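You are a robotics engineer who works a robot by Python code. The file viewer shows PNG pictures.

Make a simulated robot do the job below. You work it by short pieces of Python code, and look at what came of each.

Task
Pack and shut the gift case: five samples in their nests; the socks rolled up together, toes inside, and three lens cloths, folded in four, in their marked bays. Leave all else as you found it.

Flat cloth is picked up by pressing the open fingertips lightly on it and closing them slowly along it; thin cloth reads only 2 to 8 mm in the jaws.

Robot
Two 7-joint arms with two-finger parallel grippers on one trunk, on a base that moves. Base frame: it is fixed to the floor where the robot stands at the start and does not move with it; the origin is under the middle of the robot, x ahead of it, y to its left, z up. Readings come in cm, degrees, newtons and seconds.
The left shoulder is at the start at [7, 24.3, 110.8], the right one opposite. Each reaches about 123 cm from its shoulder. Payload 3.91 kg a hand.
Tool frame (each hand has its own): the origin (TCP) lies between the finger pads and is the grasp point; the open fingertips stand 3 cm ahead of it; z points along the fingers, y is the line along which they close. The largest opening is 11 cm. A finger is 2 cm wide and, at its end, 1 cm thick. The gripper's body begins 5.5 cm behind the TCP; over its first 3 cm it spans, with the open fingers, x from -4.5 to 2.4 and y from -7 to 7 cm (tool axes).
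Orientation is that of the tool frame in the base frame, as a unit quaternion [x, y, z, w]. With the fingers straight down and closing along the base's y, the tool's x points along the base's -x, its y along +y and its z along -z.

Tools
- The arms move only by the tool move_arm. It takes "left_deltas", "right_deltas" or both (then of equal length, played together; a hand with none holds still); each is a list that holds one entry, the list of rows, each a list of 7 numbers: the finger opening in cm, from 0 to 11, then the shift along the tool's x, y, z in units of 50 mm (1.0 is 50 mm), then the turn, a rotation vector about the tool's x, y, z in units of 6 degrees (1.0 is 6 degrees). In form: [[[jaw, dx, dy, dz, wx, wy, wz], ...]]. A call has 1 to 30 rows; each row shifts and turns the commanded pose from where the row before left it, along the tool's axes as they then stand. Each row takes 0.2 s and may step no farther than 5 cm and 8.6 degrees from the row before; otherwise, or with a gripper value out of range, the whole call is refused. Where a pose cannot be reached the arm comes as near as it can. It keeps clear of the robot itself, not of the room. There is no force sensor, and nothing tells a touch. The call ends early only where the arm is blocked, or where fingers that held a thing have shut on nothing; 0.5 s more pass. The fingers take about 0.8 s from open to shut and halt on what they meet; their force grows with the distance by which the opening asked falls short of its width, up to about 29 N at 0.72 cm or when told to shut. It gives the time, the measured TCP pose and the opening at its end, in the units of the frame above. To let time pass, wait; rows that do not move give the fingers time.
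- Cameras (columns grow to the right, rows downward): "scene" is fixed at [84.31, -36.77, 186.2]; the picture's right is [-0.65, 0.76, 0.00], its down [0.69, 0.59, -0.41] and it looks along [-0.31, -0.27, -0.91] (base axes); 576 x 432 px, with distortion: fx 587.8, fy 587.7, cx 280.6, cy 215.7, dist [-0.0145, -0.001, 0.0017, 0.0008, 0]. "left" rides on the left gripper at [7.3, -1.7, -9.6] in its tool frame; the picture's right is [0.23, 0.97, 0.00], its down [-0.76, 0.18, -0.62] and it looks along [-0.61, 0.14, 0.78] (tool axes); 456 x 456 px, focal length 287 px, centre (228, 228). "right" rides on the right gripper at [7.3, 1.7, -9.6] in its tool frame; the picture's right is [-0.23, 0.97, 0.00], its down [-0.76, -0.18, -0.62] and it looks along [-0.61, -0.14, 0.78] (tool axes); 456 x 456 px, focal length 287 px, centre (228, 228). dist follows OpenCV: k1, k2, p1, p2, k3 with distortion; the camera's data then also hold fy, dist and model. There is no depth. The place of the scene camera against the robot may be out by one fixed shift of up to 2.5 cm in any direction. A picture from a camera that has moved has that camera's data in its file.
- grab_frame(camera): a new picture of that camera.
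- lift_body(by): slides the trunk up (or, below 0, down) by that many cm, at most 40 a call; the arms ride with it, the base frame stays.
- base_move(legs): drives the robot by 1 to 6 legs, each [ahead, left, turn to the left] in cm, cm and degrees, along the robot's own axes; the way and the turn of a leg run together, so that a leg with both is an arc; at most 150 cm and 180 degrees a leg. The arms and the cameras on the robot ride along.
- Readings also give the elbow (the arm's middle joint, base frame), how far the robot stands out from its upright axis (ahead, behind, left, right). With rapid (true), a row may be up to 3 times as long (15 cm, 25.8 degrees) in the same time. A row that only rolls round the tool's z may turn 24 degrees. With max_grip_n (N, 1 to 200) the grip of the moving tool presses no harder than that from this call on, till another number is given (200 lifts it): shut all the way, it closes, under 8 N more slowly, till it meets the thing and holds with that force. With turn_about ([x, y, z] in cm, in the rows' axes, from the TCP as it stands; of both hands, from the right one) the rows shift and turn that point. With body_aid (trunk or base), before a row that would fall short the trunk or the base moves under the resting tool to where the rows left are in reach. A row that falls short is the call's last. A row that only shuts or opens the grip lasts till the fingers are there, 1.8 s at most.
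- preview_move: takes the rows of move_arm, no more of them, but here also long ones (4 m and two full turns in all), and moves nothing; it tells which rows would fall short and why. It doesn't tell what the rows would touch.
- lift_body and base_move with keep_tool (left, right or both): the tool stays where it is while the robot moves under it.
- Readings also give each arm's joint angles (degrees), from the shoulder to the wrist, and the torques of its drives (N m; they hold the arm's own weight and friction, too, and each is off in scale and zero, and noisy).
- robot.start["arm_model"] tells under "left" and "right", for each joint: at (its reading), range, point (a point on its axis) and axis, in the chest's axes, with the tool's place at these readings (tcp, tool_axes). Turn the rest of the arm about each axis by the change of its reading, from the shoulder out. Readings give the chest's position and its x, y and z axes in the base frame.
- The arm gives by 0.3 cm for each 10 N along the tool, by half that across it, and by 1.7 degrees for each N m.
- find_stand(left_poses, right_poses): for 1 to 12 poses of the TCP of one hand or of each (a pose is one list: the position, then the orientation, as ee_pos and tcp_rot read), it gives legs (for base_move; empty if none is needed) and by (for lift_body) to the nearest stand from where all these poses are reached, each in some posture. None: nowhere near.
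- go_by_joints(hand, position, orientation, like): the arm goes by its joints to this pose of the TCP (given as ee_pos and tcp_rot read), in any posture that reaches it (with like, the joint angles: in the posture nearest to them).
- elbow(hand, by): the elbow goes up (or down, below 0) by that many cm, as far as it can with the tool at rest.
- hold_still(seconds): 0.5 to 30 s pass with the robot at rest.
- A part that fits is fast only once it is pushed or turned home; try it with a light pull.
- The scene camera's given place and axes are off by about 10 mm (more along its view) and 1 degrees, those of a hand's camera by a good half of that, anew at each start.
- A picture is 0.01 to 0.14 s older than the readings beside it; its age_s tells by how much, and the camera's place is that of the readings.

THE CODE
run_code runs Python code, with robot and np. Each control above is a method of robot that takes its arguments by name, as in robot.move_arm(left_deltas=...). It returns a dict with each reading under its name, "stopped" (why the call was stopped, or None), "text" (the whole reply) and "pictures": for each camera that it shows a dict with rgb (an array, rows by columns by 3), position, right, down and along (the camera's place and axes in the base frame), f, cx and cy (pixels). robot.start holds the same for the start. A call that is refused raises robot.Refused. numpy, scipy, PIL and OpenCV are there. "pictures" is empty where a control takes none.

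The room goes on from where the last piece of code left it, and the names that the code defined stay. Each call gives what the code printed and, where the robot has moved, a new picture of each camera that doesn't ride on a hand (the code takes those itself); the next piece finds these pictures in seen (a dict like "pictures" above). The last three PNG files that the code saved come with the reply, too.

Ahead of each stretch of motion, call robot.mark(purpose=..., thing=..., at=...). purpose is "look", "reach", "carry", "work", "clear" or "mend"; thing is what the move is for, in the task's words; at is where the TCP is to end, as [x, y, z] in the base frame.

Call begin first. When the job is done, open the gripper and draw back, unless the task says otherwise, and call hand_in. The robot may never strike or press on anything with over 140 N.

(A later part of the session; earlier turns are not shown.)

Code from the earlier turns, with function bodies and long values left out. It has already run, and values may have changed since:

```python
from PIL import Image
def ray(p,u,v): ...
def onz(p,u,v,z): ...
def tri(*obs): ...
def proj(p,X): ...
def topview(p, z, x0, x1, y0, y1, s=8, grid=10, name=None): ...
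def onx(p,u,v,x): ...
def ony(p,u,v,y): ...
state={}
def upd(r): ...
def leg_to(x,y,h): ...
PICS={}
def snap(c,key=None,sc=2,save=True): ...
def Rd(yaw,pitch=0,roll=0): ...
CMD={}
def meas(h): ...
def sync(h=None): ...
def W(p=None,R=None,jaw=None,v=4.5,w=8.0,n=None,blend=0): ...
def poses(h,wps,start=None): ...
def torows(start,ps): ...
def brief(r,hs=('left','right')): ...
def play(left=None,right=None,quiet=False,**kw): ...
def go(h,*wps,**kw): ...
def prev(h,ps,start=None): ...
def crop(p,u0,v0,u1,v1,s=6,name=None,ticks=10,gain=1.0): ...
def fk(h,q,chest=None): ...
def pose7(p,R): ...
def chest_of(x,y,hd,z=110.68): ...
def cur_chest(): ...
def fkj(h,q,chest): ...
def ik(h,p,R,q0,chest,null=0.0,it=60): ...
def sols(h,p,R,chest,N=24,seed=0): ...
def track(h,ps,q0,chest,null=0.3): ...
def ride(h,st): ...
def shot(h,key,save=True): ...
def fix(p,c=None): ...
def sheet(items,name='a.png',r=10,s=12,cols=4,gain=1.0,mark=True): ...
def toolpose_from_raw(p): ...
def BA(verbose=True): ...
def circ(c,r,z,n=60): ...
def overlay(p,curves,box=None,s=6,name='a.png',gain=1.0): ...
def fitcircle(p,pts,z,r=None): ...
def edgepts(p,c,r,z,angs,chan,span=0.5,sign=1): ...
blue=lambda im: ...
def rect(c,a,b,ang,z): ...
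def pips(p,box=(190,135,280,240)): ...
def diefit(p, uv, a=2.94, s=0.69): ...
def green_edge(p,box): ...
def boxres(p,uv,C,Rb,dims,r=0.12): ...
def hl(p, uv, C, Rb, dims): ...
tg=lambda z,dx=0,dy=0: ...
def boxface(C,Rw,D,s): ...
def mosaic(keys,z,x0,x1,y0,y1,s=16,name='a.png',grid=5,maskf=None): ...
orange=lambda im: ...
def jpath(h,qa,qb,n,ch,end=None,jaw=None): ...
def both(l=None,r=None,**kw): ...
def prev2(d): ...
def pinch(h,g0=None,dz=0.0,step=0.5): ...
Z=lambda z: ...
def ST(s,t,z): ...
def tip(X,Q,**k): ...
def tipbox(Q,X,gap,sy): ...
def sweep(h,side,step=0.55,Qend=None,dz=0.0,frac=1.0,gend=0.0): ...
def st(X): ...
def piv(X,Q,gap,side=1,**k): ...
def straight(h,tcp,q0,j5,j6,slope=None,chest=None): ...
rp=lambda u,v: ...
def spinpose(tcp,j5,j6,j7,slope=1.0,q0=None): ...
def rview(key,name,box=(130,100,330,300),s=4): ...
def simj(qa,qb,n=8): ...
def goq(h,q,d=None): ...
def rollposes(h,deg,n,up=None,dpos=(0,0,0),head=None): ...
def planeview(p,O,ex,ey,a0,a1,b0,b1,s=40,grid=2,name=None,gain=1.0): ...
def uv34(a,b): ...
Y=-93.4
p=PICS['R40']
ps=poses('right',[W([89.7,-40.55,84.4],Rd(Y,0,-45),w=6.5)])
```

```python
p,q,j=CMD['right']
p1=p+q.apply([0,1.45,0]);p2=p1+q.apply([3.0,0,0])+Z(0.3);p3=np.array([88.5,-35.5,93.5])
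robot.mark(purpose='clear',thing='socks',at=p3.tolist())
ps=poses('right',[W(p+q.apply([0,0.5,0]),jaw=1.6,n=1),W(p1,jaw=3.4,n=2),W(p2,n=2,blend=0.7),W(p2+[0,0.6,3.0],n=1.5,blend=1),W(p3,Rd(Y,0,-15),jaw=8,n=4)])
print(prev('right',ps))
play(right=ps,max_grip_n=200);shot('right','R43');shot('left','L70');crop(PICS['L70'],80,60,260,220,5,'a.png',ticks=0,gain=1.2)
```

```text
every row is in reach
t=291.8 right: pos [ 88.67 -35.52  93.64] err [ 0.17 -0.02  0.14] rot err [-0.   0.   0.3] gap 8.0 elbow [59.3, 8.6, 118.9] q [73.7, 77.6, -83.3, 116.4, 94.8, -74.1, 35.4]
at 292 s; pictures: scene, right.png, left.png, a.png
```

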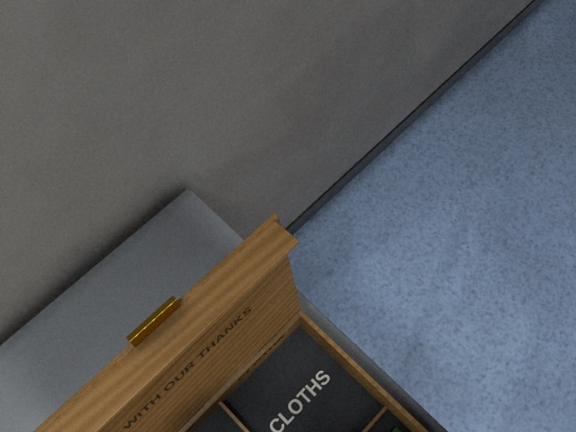

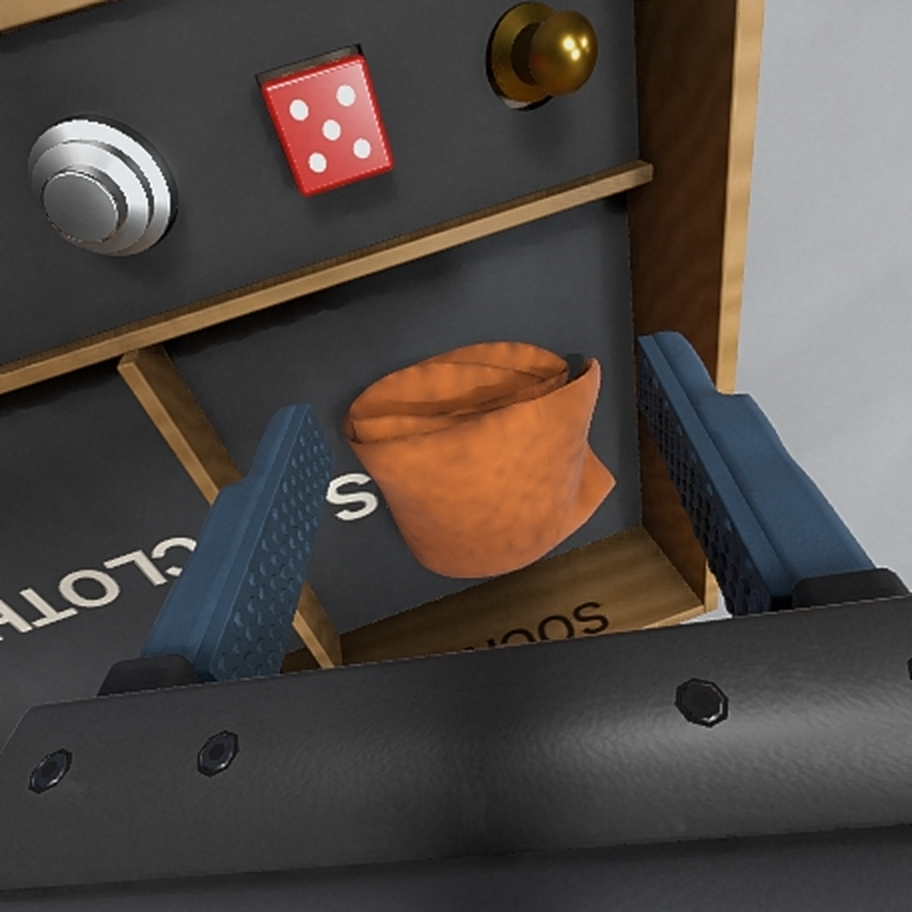

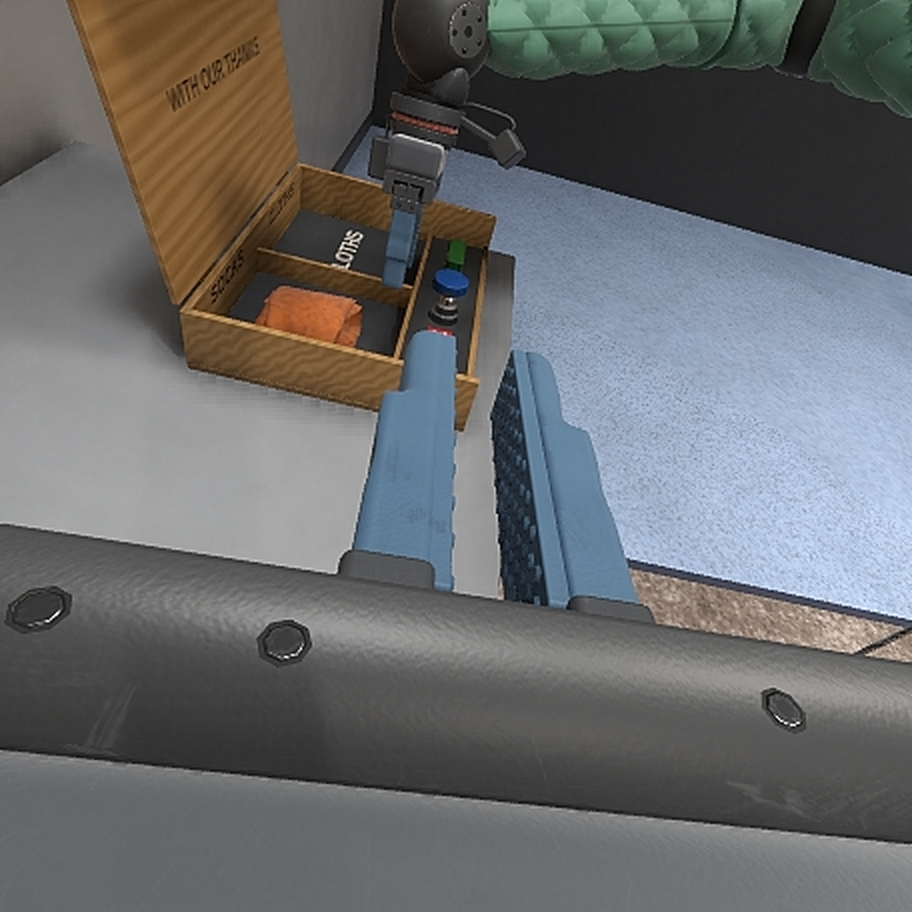

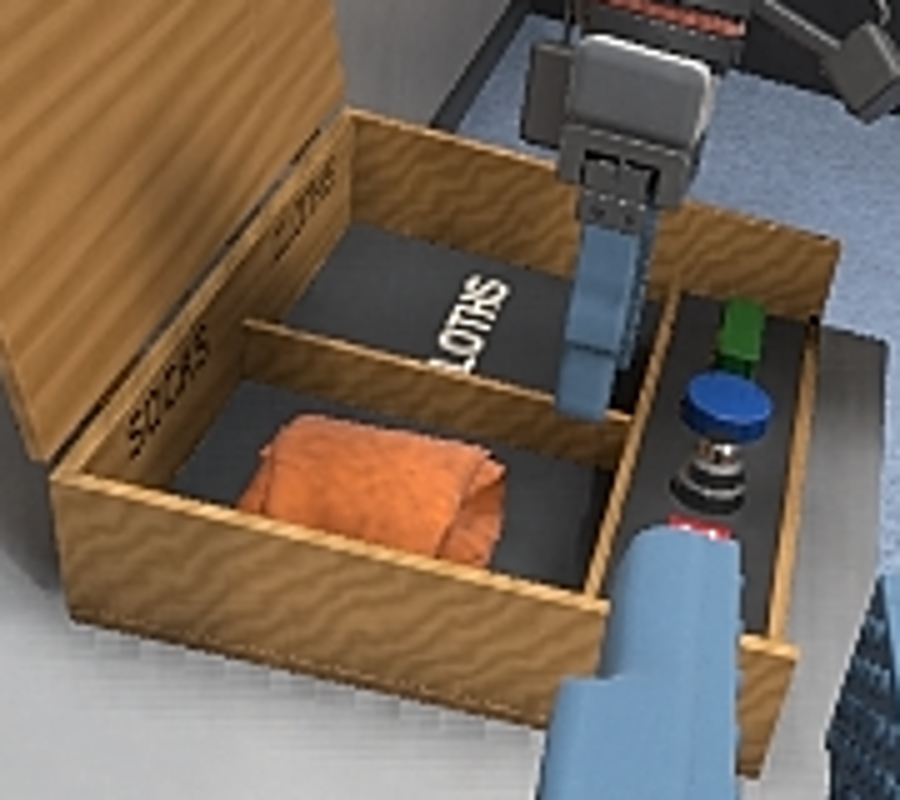

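```python
crop(PICS['R43'],160,160,320,300,6,None,ticks=0,gain=1.3).rotate(180).save('a.png')
topview(PICS['R43'],82.8,78,101,-56,-33,s=35,grid=2,name='b.png')
for k,p in PICS.items():
    if 'P' in p:
        c=proj(p,[[195,-48,80]])[0];d=np.linalg.norm(np.array([195,-48,80])-p['position'])
        if 0<c[0]<456 and 0<c[1]<456 and (np.array([195,-48,80])-p['position'])@p['along']>0 and d<90: print(k,c.round(),round(d),p['position'].round())
```

```text
L2 [352. 157.] 67 [167. -24. 137.]
R7 [ 29. 452.] 89 [109. -34.  97.]
R21 [ 75. 447.] 83 [114. -42.  98.]
R23 [104. 434.] 84 [114. -41. 101.]
at 292 s; pictures: a.png, b.png
```

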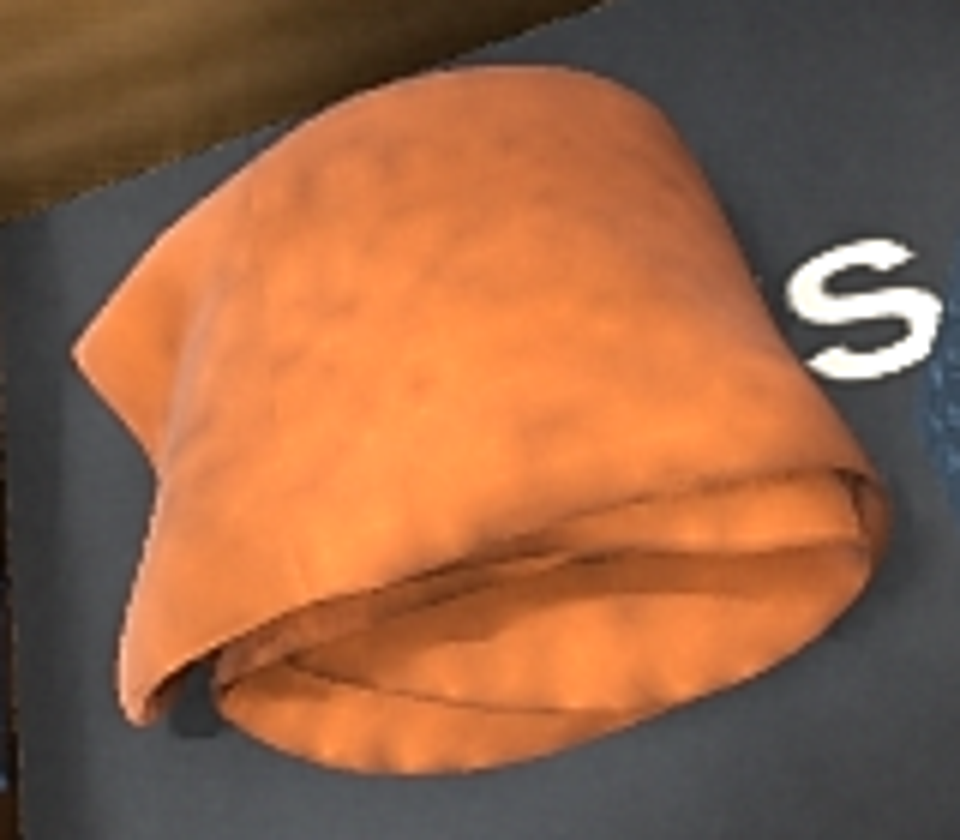

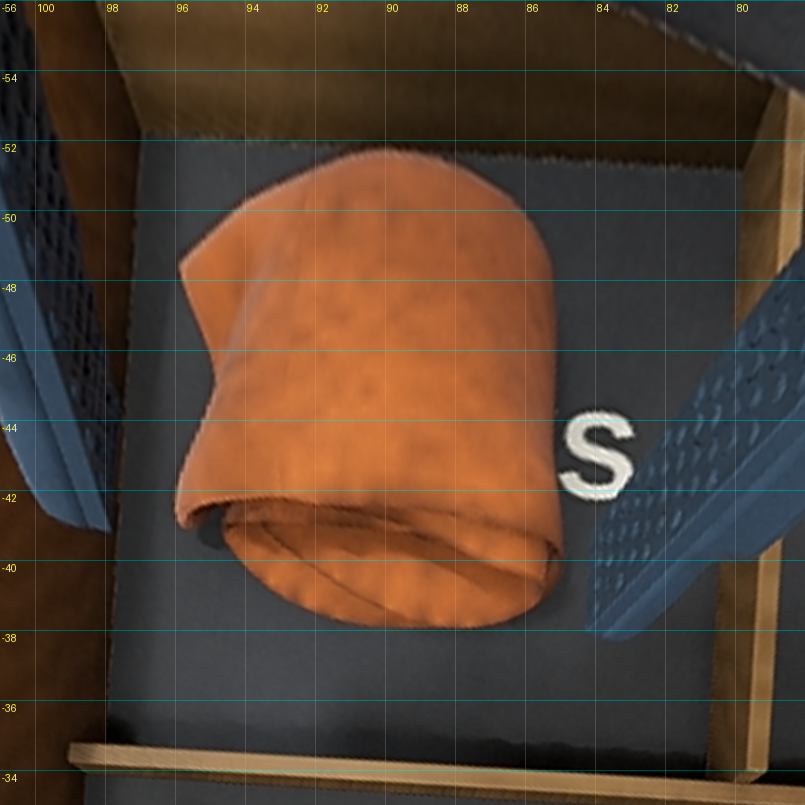

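```python
ch=cur_chest();print(state['robot x, y, heading'],state['chest position'])
shift=np.array([12.7,-6.0,0])
hL=np.array([176.5,-40.6,101.0])-shift;hR=np.array([156.6,-39.9,101.0])-shift
qL=np.array(state['left_joint angles']);qR=np.array(state['right_joint angles'])
RLw=Rd(177.7);RRw=Rd(-2.3)
for m,q,e in sols('left',hL,RLw,ch): print('L',round(m),q.round(),e.round())
qLb,n,pts=ik('left',hL,RLw,[75,50,-85,125,90,-85,-30],ch,null=0.3);print(qLb.round(),n,pts[3].round())
qRb,n,pts=ik('right',hR,RRw,[90,40,-85,115,90,-88,-40],ch,null=0.3);print(qRb.round(),n,pts[3].round())
simj(qL,qLb,8)
topview(PICS['L2'],80,140,215,-90,-20,s=12,grid=5,name='a.png')
```

```text
[137.29, 23.45, -95.0] [136.89, 22.78, 122.69]
L 12 [-38. 131.  22. 132. -79.  53. 152.] [199. -14. 149.]
L 12 [-41. 127.  27. 132.  99. -58. -27.] [201. -14. 146.]
L 12 [ 87.  70. -90. 132. -93.  89. 155.] [208. -12. 121.]
L 12 [ 86.  70. -89. 132.  87. -89. -25.] [208. -12. 121.]
[ 86.  70. -89. 132.  87. -89. -25.] 1.5260890333762336e-05 [208. -12. 121.]
[ 96.  19. -99. 116.  92. -81.   5.] 6.714443190234279e-06 [ 94. -32. 128.]
[137.4 -32.6 114.8] elbow [202. -16. 103.] up -8 head 180 roll 0
[138.3 -32.3 111.8] elbow [202. -16. 106.] up -18 head 178 roll 25
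[140.1 -32.3 108.9] elbow [203. -16. 108.] up -29 head 177 roll 49
[142.6 -32.7 106.3] elbow [204. -16. 111.] up -39 head 176 roll 72
[145.9 -33.2 104. ] elbow [205. -16. 113.] up -50 head 176 roll 95
[149.7 -33.8 102.3] elbow [206. -15. 115.] up -60 head 177 roll 117
[154.  -34.4 101.1] elbow [207. -14. 117.] up -70 head 178 roll 139
[158.6 -34.9 100.5] elbow [208. -13. 119.] up -80 head 179 roll 159
code91:9: RuntimeWarning: invalid value encountered in arcsin
  if round(s_*n*4)%4==0: print((t+dP).round(1),'elbow',pts[3].round(0),'up',round(np.degrees(np.arcsin(Rt[2,2]))),'head',round(np.degrees(np.arctan2(Rt[1,2],Rt[0,2]))%360),'roll',round(roll))
Traceback (most recent call last):
  File "code119", line 9, in <module>
    simj(qL,qLb,8)
    ~~~~^^^^^^^^^^
  File "code91", line 9, in simj
    if round(s_*n*4)%4==0: print((t+dP).round(1),'elbow',pts[3].round(0),'up',round(np.degrees(np.arcsin(Rt[2,2]))),'head',round(np.degrees(np.arctan2(Rt[1,2],Rt[0,2]))%360),'roll',round(roll))
                                                                              ~~~~~^^^^^^^^^^^^^^^^^^^^^^^^^^^^^^^^
ValueError: cannot convert float NaN to integer
at 292 s; pictures: none, as the robot has not moved
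```

```python
psL=jpath('left',qL,qLb,25,ch,end=(hL,RLw),jaw=5.0)
pr=CMD['right'][0]
psR=poses('right',[W([92,-34.5,101.5],Rd(-85,0,-5),jaw=7.5,n=4,blend=4),W(hR,RRw,jaw=5.0,n=21)])
d=dict(left=psL,right=psR);t=prev2(d);print(len(psL),len(psR),t)
print(max(np.degrees((a[1].inv()*b[1]).magnitude()) for a,b in zip(psL[:-1],psL[1:])))
if 'every row' in t:
    robot.mark(purpose='reach',thing='white lens cloth',at=[156.6,-39.9,83])
    r=play(**d)
    if not r['stopped']:
        r=upd(robot.base_move(legs=[leg_to(150,17.45,-95)]));sync();print(r['stopped'],state['robot x, y, heading'],meas('left')[0],meas('right')[0])
        shot('right','R44');shot('left','L71')
```

```text
25 25 every row is in reach
8.60035831699141
t=298.1 left: pos [163.92 -34.62 100.94] err [ 0.12 -0.02 -0.06] rot err [ 0.3 -0.  -0. ] gap 5.01 elbow [207.7, -10.9, 113.9] q [63.4, 68.4, -62.8, 133.1, 84.3, -98.2, -25.3]
t=298.1 right: pos [144.16 -33.88 100.88] err [ 0.26  0.02 -0.12] rot err [0.2 0.2 0.2] gap 5.08 elbow [94.0, -32.0, 117.9] q [84.5, 18.8, -87.2, 117.4, 85.1, -93.5, 5.8]
None [149.87, 17.62, -95.0] [176.35 -40.36 101.11] [156.58 -39.73 101.06]
at 300 s; pictures: scene, right.png, left.png
```

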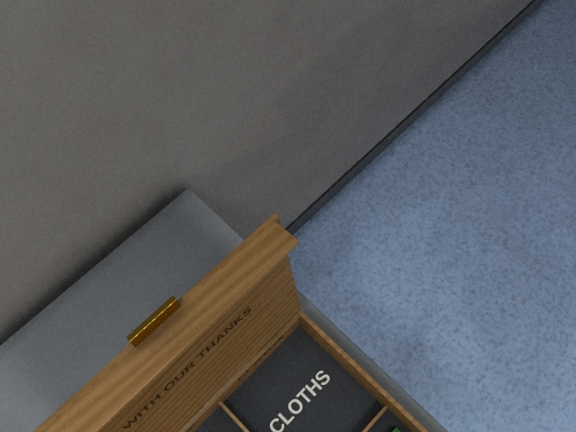

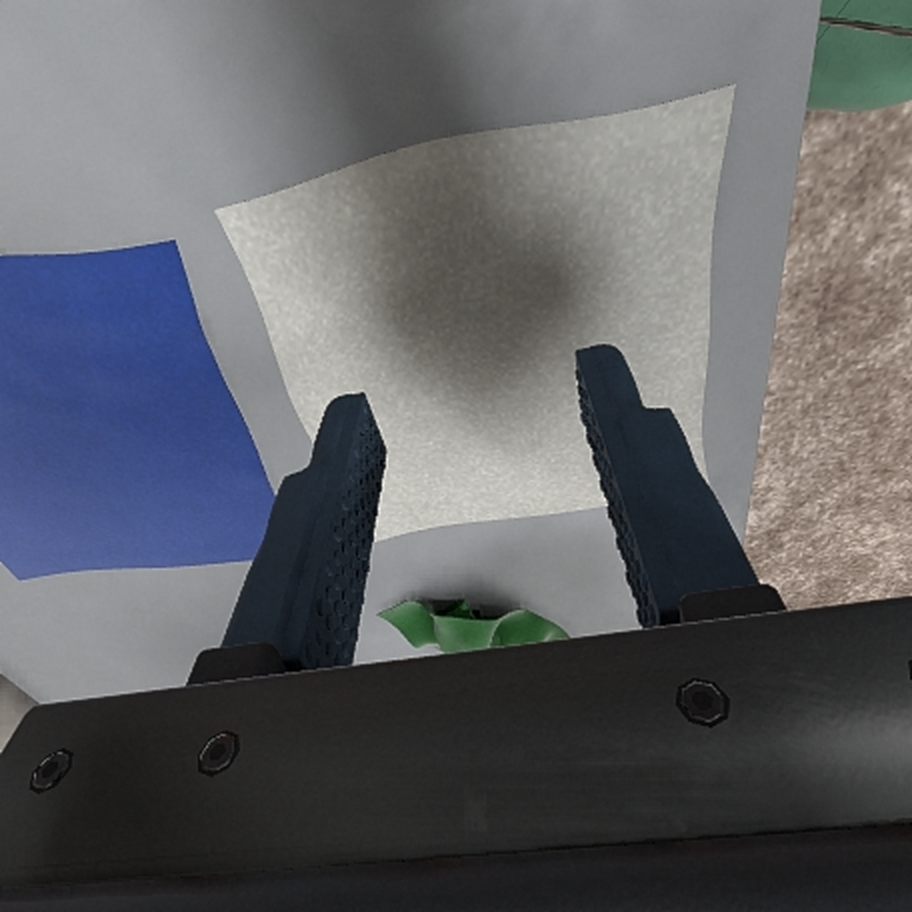

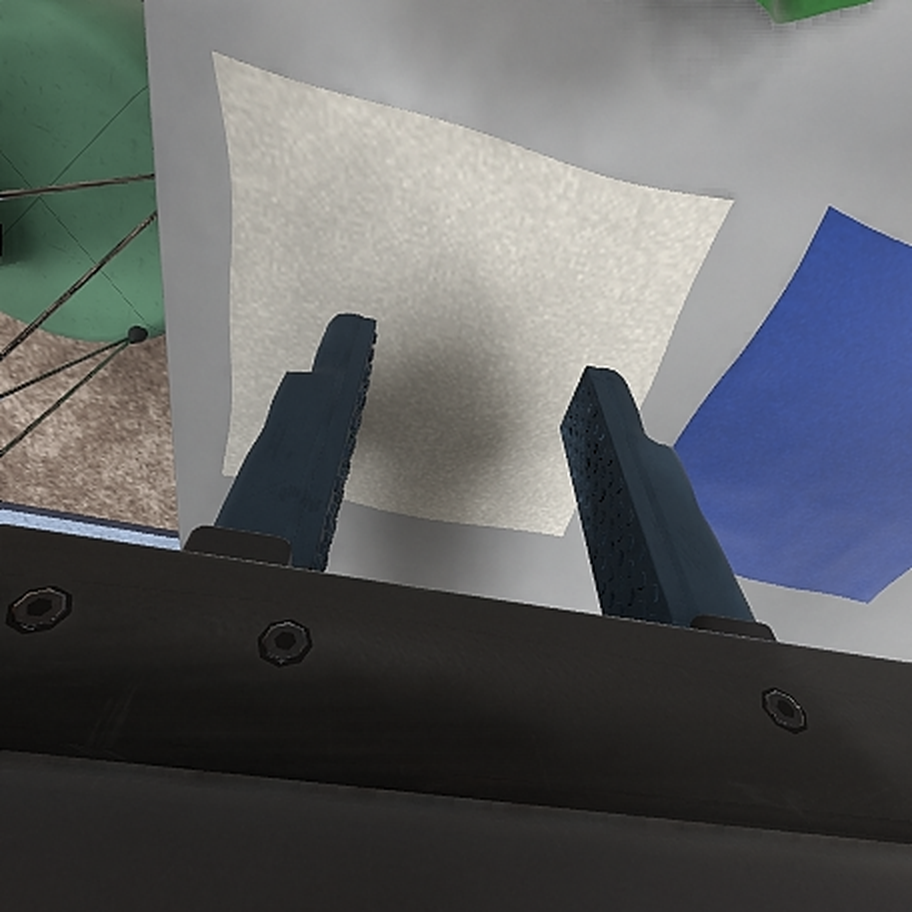

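```python
pr,pl=PICS['R44'],PICS['L71']
print('R',[onz(pr,u/2,v/2,80.05).round(2) for u,v in ((216,210),(735,85),(176,240),(20,579))])
print('L',[onz(pl,u/2,v/2,80.05).round(2) for u,v in ((565,536),(223,473),(213,52),(733,200),(829,207),(868,602))])
print(tri((pr,108,105),(pl,565/2,268)),tri((pr,735/2,42.5),(pl,111.5,236.5)))
a=topview(pr,80.05,148,186,-60,-22,s=14,grid=5);b=topview(pl,80.05,148,186,-60,-22,s=14,grid=5)
im=Image.new('RGB',(a.size[0]*2,a.size[1]));im.paste(a,(0,0));im.paste(b,(a.size[0],0));im.save('a.png')
```

```text
R [array([153.66, -52.28,  80.05]), array([154.97, -27.25,  80.05]), array([154.45, -55.09,  80.05]), array([175.57, -83.28,  80.05])]
L [array([153.84, -52.53,  80.05]), array([155.23, -27.32,  80.05]), array([179.84, -28.29,  80.05]), array([178.51, -53.46,  80.05]), array([179.12, -58.35,  80.05]), array([151.18, -79.92,  80.05])]
(array([153.7 , -52.5 ,  79.85]), [0.11, 0.11]) (array([155.01, -27.21,  79.82]), [0.03, 0.03])
at 300 s; pictures: a.png
```

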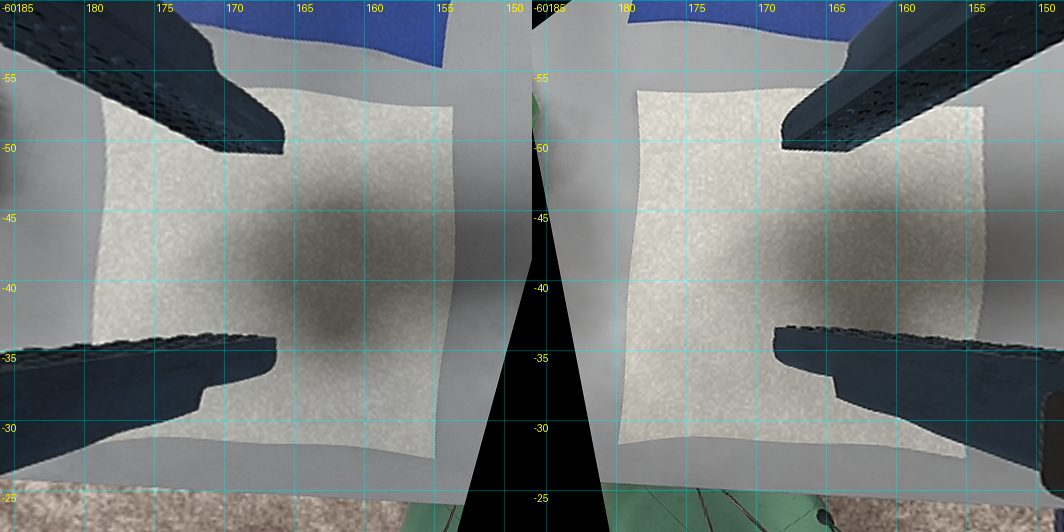

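```python
ER=np.array([0.2,0.05,0.0]);EL=np.array([0.12,0,0])
def desc(pl,pr,Rl,Rr,jaw=5.0,z=82.9):
    l=[W([pl[0],pl[1],z+2.0]-EL,Rl,jaw,v=4.5,blend=0.01),W([pl[0],pl[1],z]-EL,Rl,jaw,v=1.0)]
    r=[W([pr[0],pr[1],z+2.0]-ER,Rr,jaw,v=4.5,blend=0.01),W([pr[0],pr[1],z]-ER,Rr,jaw,v=1.0)]
    return both(l,r)
yw=-2.6
d=desc((176.8,-40.9),(156.4,-40.0),Rd(180+yw),Rd(yw));print(prev2(d))
play(**d);shot('right','R45');shot('left','L72')
```

```text
every row is in reach
t=301.6 left: pos [176.84 -40.97  83.07] err [ 0.16 -0.07  0.17] rot err [-0.  -0.2  0.1] gap 5.01 elbow [219.7, -15.2, 108.0] q [50.4, 66.7, -70.3, 127.3, 67.5, -85.2, -29.0]
t=301.6 right: pos [156.32 -40.1   83.04] err [ 0.12 -0.05  0.14] rot err [-0.1  0.   0.1] gap 4.78 elbow [106.5, -36.0, 108.1] q [74.3, 19.1, -96.8, 112.5, 71.4, -84.9, 2.9]
at 302 s; pictures: scene, right.png, left.png
```

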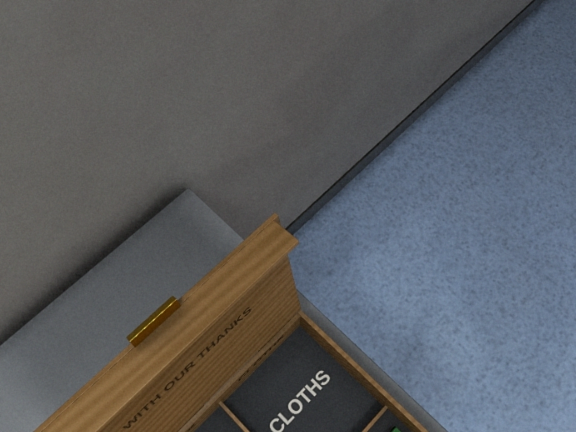

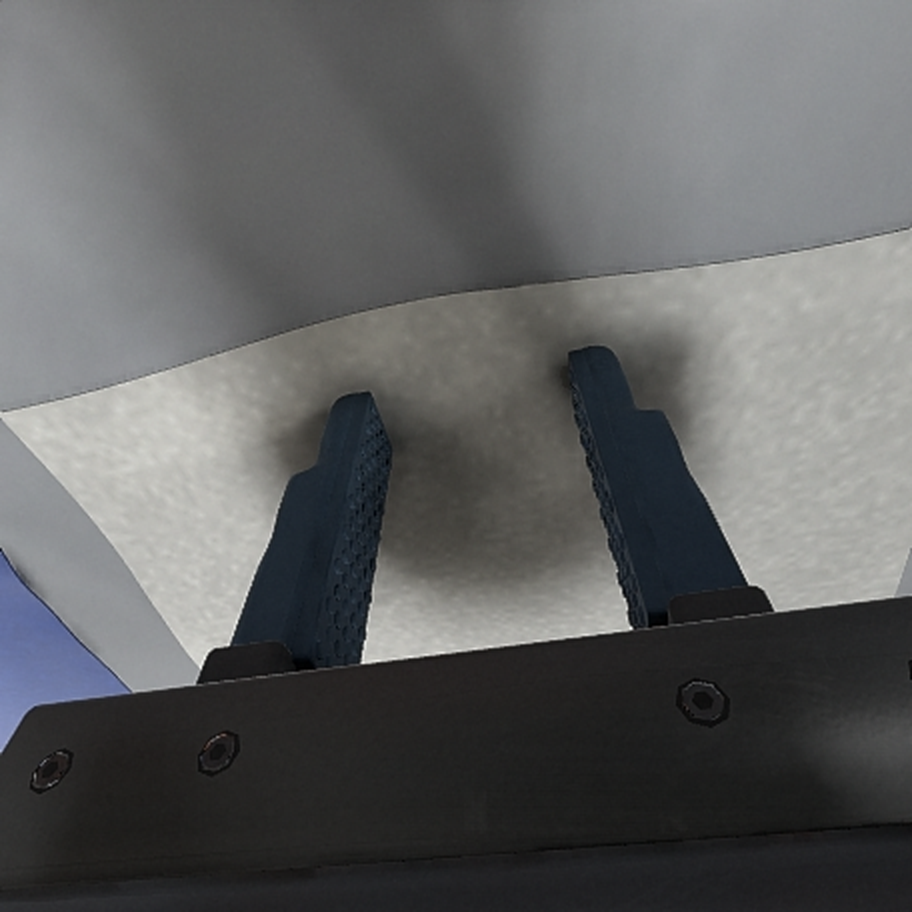

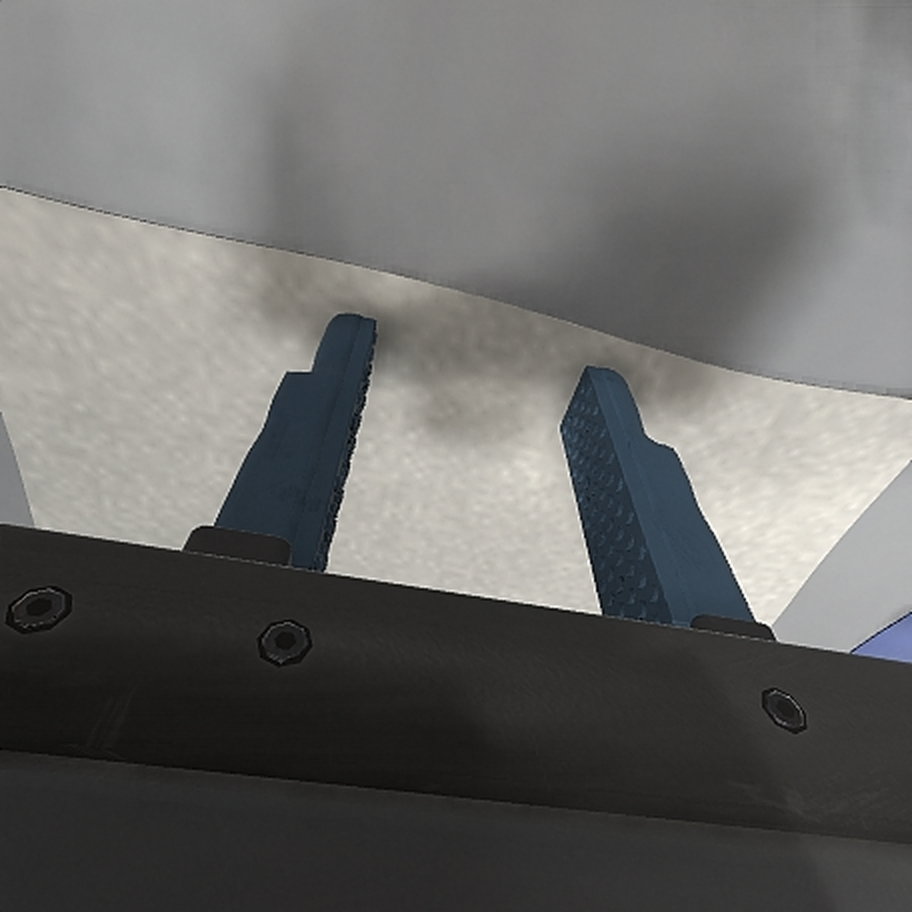

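```python
play(left=pinch('left',dz=-0.07),right=pinch('right',dz=-0.07));shot('right','R46');shot('left','L73')
```

```text
t=308.7 left: pos [176.79 -41.04  83.07] err [ 0.11 -0.14  0.24] rot err [-0.1 -0.1  0.1] gap 0.28 elbow [219.7, -15.3, 107.9] q [50.4, 66.6, -70.3, 127.3, 67.2, -85.3, -28.9]
t=308.7 right: pos [156.37 -40.17  83.04] err [ 0.17 -0.12  0.21] rot err [ 0.   0.2 -0.1] gap 0.3 elbow [106.6, -36.1, 108.1] q [74.3, 19.0, -96.8, 112.4, 71.3, -85.0, 2.7]
at 309 s; pictures: scene, right.png, left.png
```

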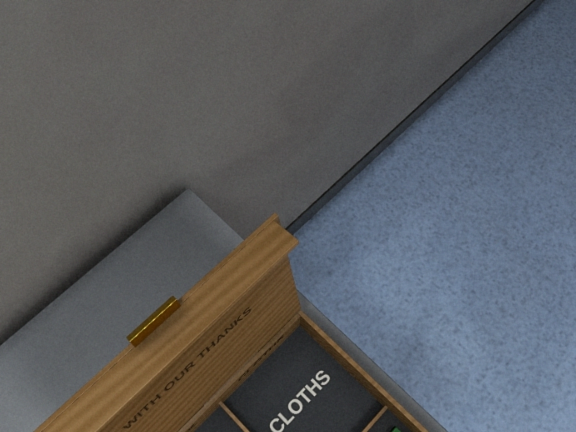

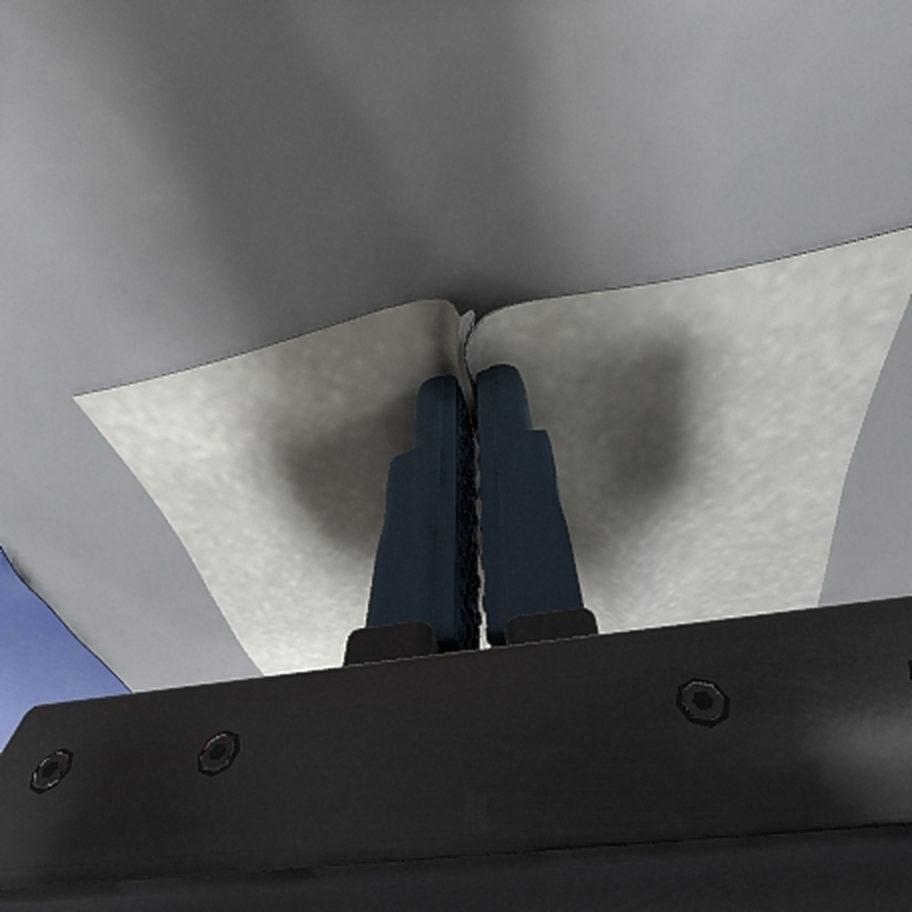

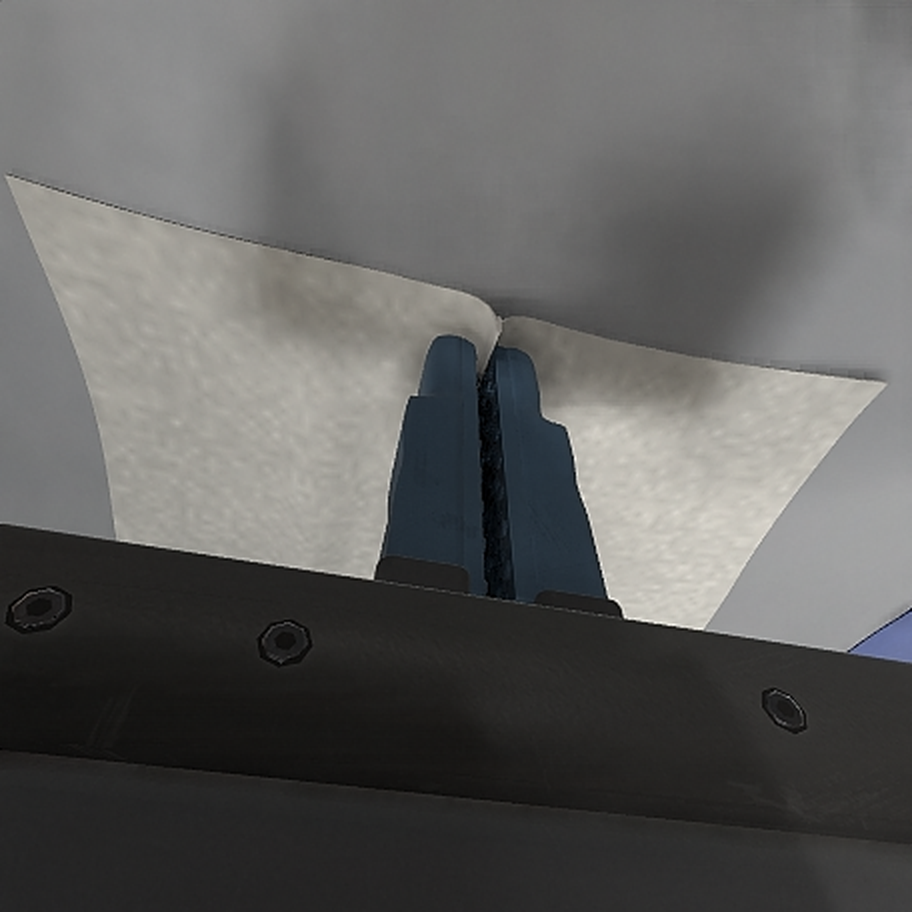

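```python
print(onz(PICS['R46'],73/2,396/2,80.05),onz(PICS['L73'],3,174/2,80.05),onz(PICS['L73'],888/2,382/2,80.05))
u=np.array([np.sin(np.radians(2.6)),np.cos(np.radians(2.6)),0])  # toward the table front
PL0,PR0=CMD['left'][0].copy(),CMD['right'][0].copy()
robot.mark(purpose='work',thing='white lens cloth',at=(PR0+u*10+Z(0.5)).round(1).tolist())
d=both([W(PL0+Z(2),v=1.5,blend=.01),W(PL0+Z(12.6)-u*2,v=2.5)],[W(PR0+Z(2),v=1.5,blend=.01),W(PR0+Z(12.6)-u*2,v=2.5)])
play(**d);shot('right','R47');shot('left','L74')
```

```text
[153.58319151 -49.96093486  80.05      ] [179.67872668 -30.86033581  80.05      ] [178.54916535 -51.22050762  80.05      ]
t=310.5 left: pos [176.72 -43.02  95.31] err [ 0.13 -0.12 -0.12] rot err [-0.1 -0.2  0.1] gap 0.28 elbow [219.8, -17.0, 111.8] q [59.5, 67.1, -65.1, 129.4, 78.5, -94.2, -28.5]
t=310.5 right: pos [156.29 -42.17  95.39] err [ 0.18 -0.12 -0.04] rot err [-0.2  0.2 -0.1] gap 0.25 elbow [106.2, -37.4, 114.9] q [81.5, 19.4, -90.0, 114.3, 81.1, -90.8, 2.4]
at 311 s; pictures: scene, right.png, left.png
```

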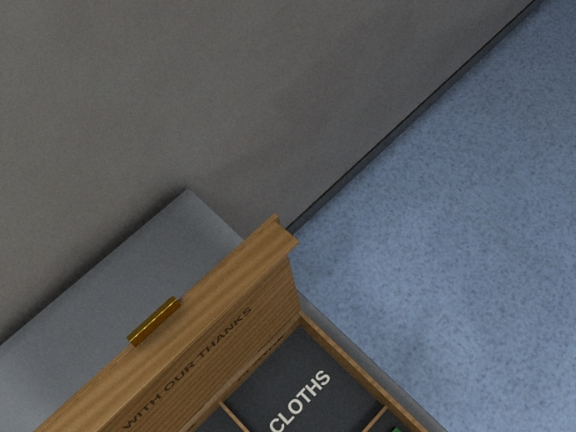

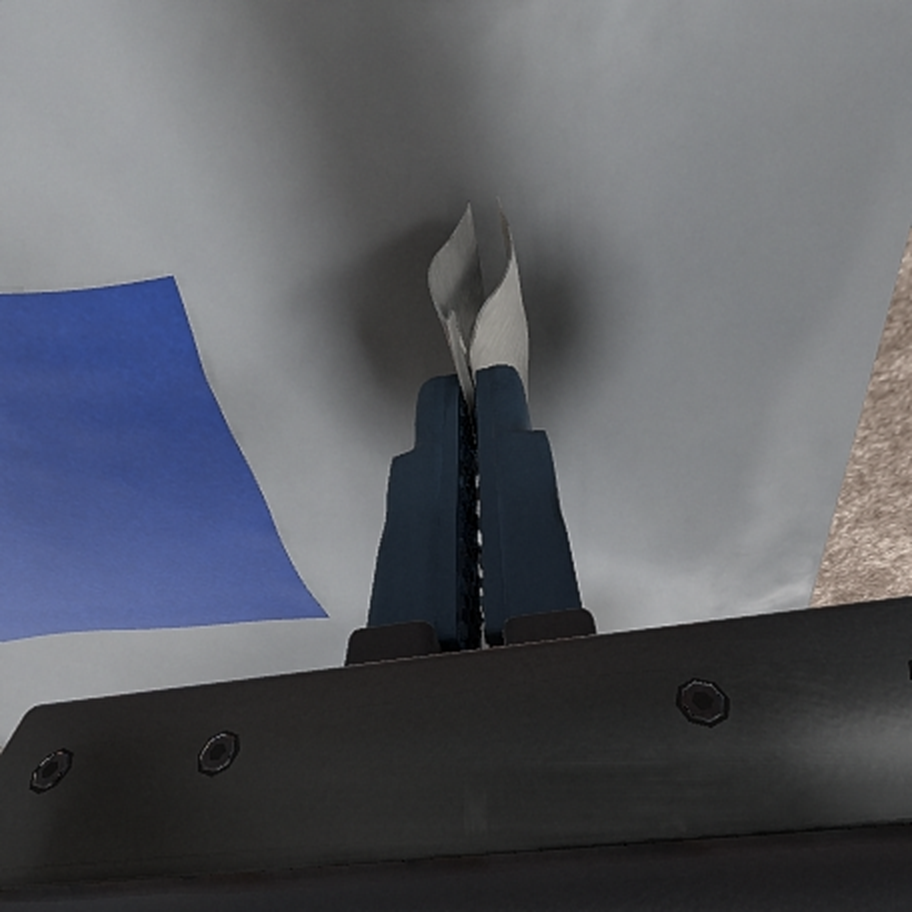

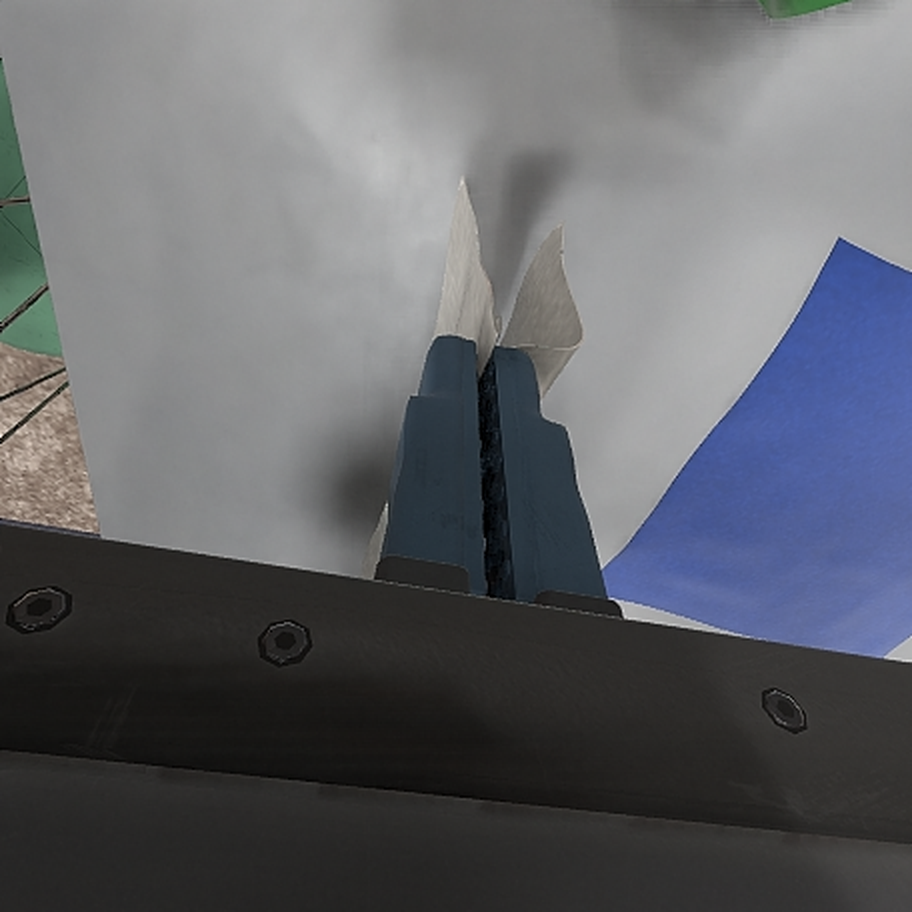

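```python
def laypath(P0,u,yaw,sgn,pts):
    out=[]
    for i,(a,z,t) in enumerate(pts):
        X=np.array([P0[0],P0[1],z])+u*a
        out.append(tip(X,Rd(yaw,0,sgn*t),v=2.2,w=6.5,blend=2 if i<len(pts)-1 else 0))
    return out
LP=[(1.5,89.3,12),(6.5,84.0,30),(10.5,81.15,45)]
d=both(laypath(PL0,u,180+yw,-1,LP),laypath(PR0,u,yw,1,LP));print(prev2(d),len(d['left']))
play(**d);shot('right','R48');shot('left','L75')
```

```text
left hand would fall short: row 6, 7, 8, 9 (row 6: joint 4 at its end (1 is at the shoulder); short by 1.6 cm and 4.0 degrees; the last pose is in reach with the trunk moved by 10.0 cm; with body_aid the robot looks for a place from which the rows are in reach) 9
t=313.4 left: pos [177.17 -34.75  87.96] err [-0.08 -6.46  4.69] rot err [20.1 -0.5 -0.1] gap 0.28 elbow [223.7, -8.3, 112.2] q [45.8, 76.3, -70.9, 144.8, 40.2, -76.3, -15.6]
t=313.4 right: pos [156.74 -32.61  86.98] err [-0.03 -5.17  3.71] rot err [-16.5   0.1  -0.2] gap 0.25 elbow [109.8, -38.0, 111.4] q [78.9, 15.2, -105.5, 129.4, 43.7, -95.3, 24.9]
['left hand out of reach, approached as far as the arm can: row 6 (row 6: joint 4 at its end (1 is at the shoulder); short by 1.6 cm and 4.0 degrees)']
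at 313 s; pictures: scene, right.png, left.png
```

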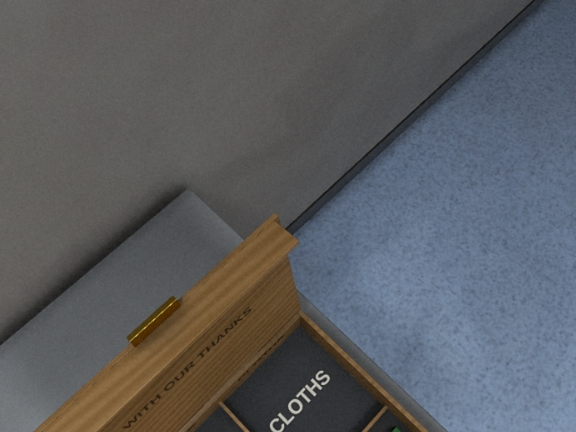

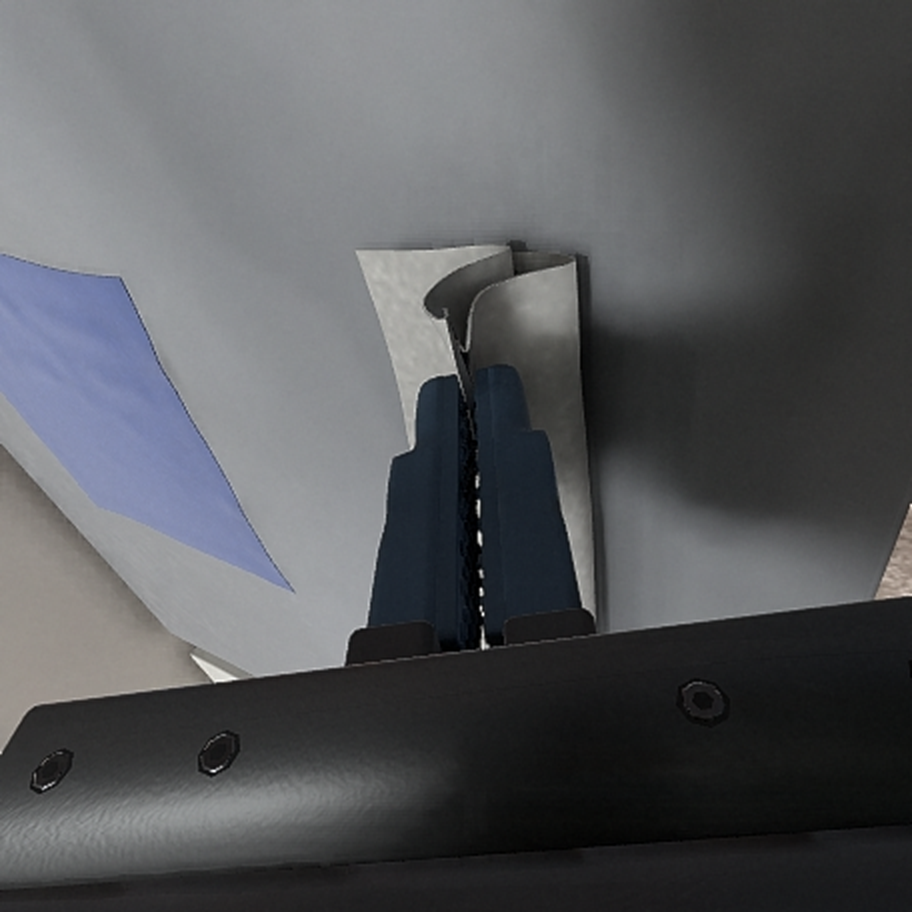

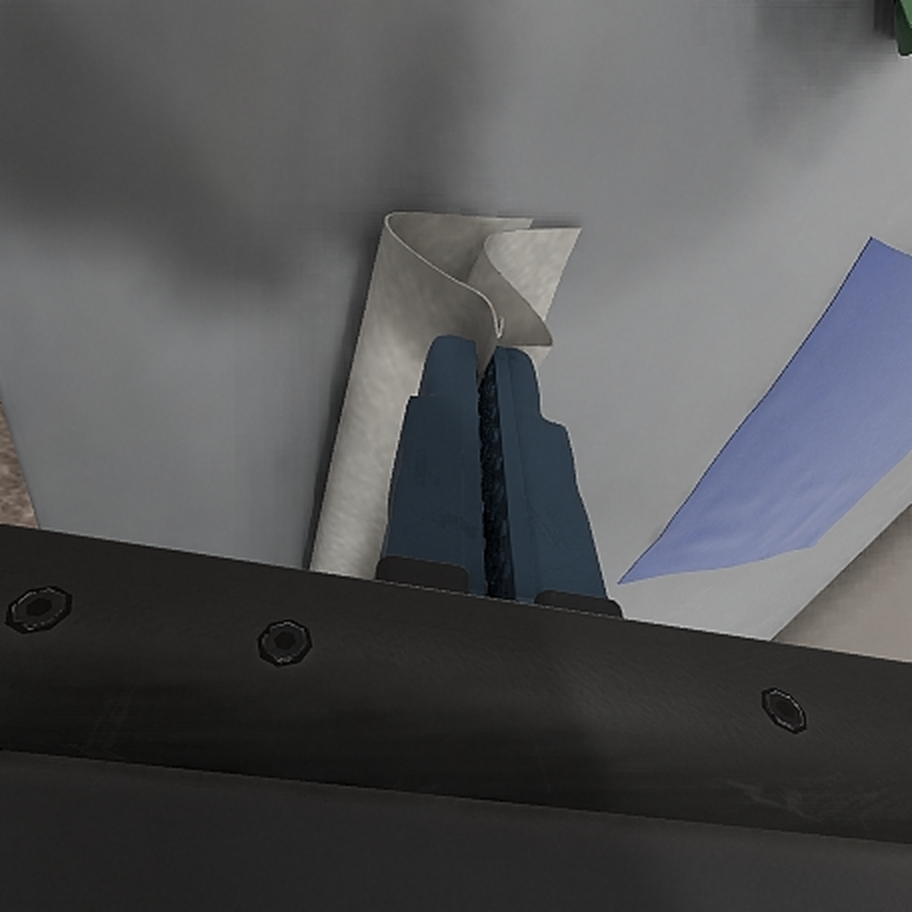

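```python
r=upd(robot.lift_body(by=11,keep_tool='both'));sync();print(r['stopped'],state['chest position'],meas('left')[0],meas('right')[0])
LP=[(7.5,83.6,33),(11.0,81.15,45)]
d=both(laypath(PL0,u,180+yw,-1,LP),laypath(PR0,u,yw,1,LP));t=prev2(d);print(t,len(d['left']))
if 'short' not in t:
    play(**d);shot('right','R49');shot('left','L76')
```

```text
None [150.12, 16.68, 133.63] [177.14 -34.81  87.93] [156.74 -32.63  86.89]
every row is in reach 4
t=316.9 left: pos [177.27 -27.76  83.27] err [-0.01  0.03 -0.  ] rot err [-0.1  0.1  0.2] gap 0.28 elbow [222.9, -4.2, 115.9] q [24.1, 72.5, -82.6, 139.5, -15.4, -69.1, 5.2]
t=316.9 right: pos [156.78 -26.9   83.4 ] err [-0.02  0.04  0.13] rot err [ 0.4 -0.3  0.1] gap 0.25 elbow [115.2, -35.9, 112.0] q [68.4, 9.2, -123.3, 124.7, 13.1, -102.4, 35.9]
at 317 s; pictures: scene, right.png, left.png
```

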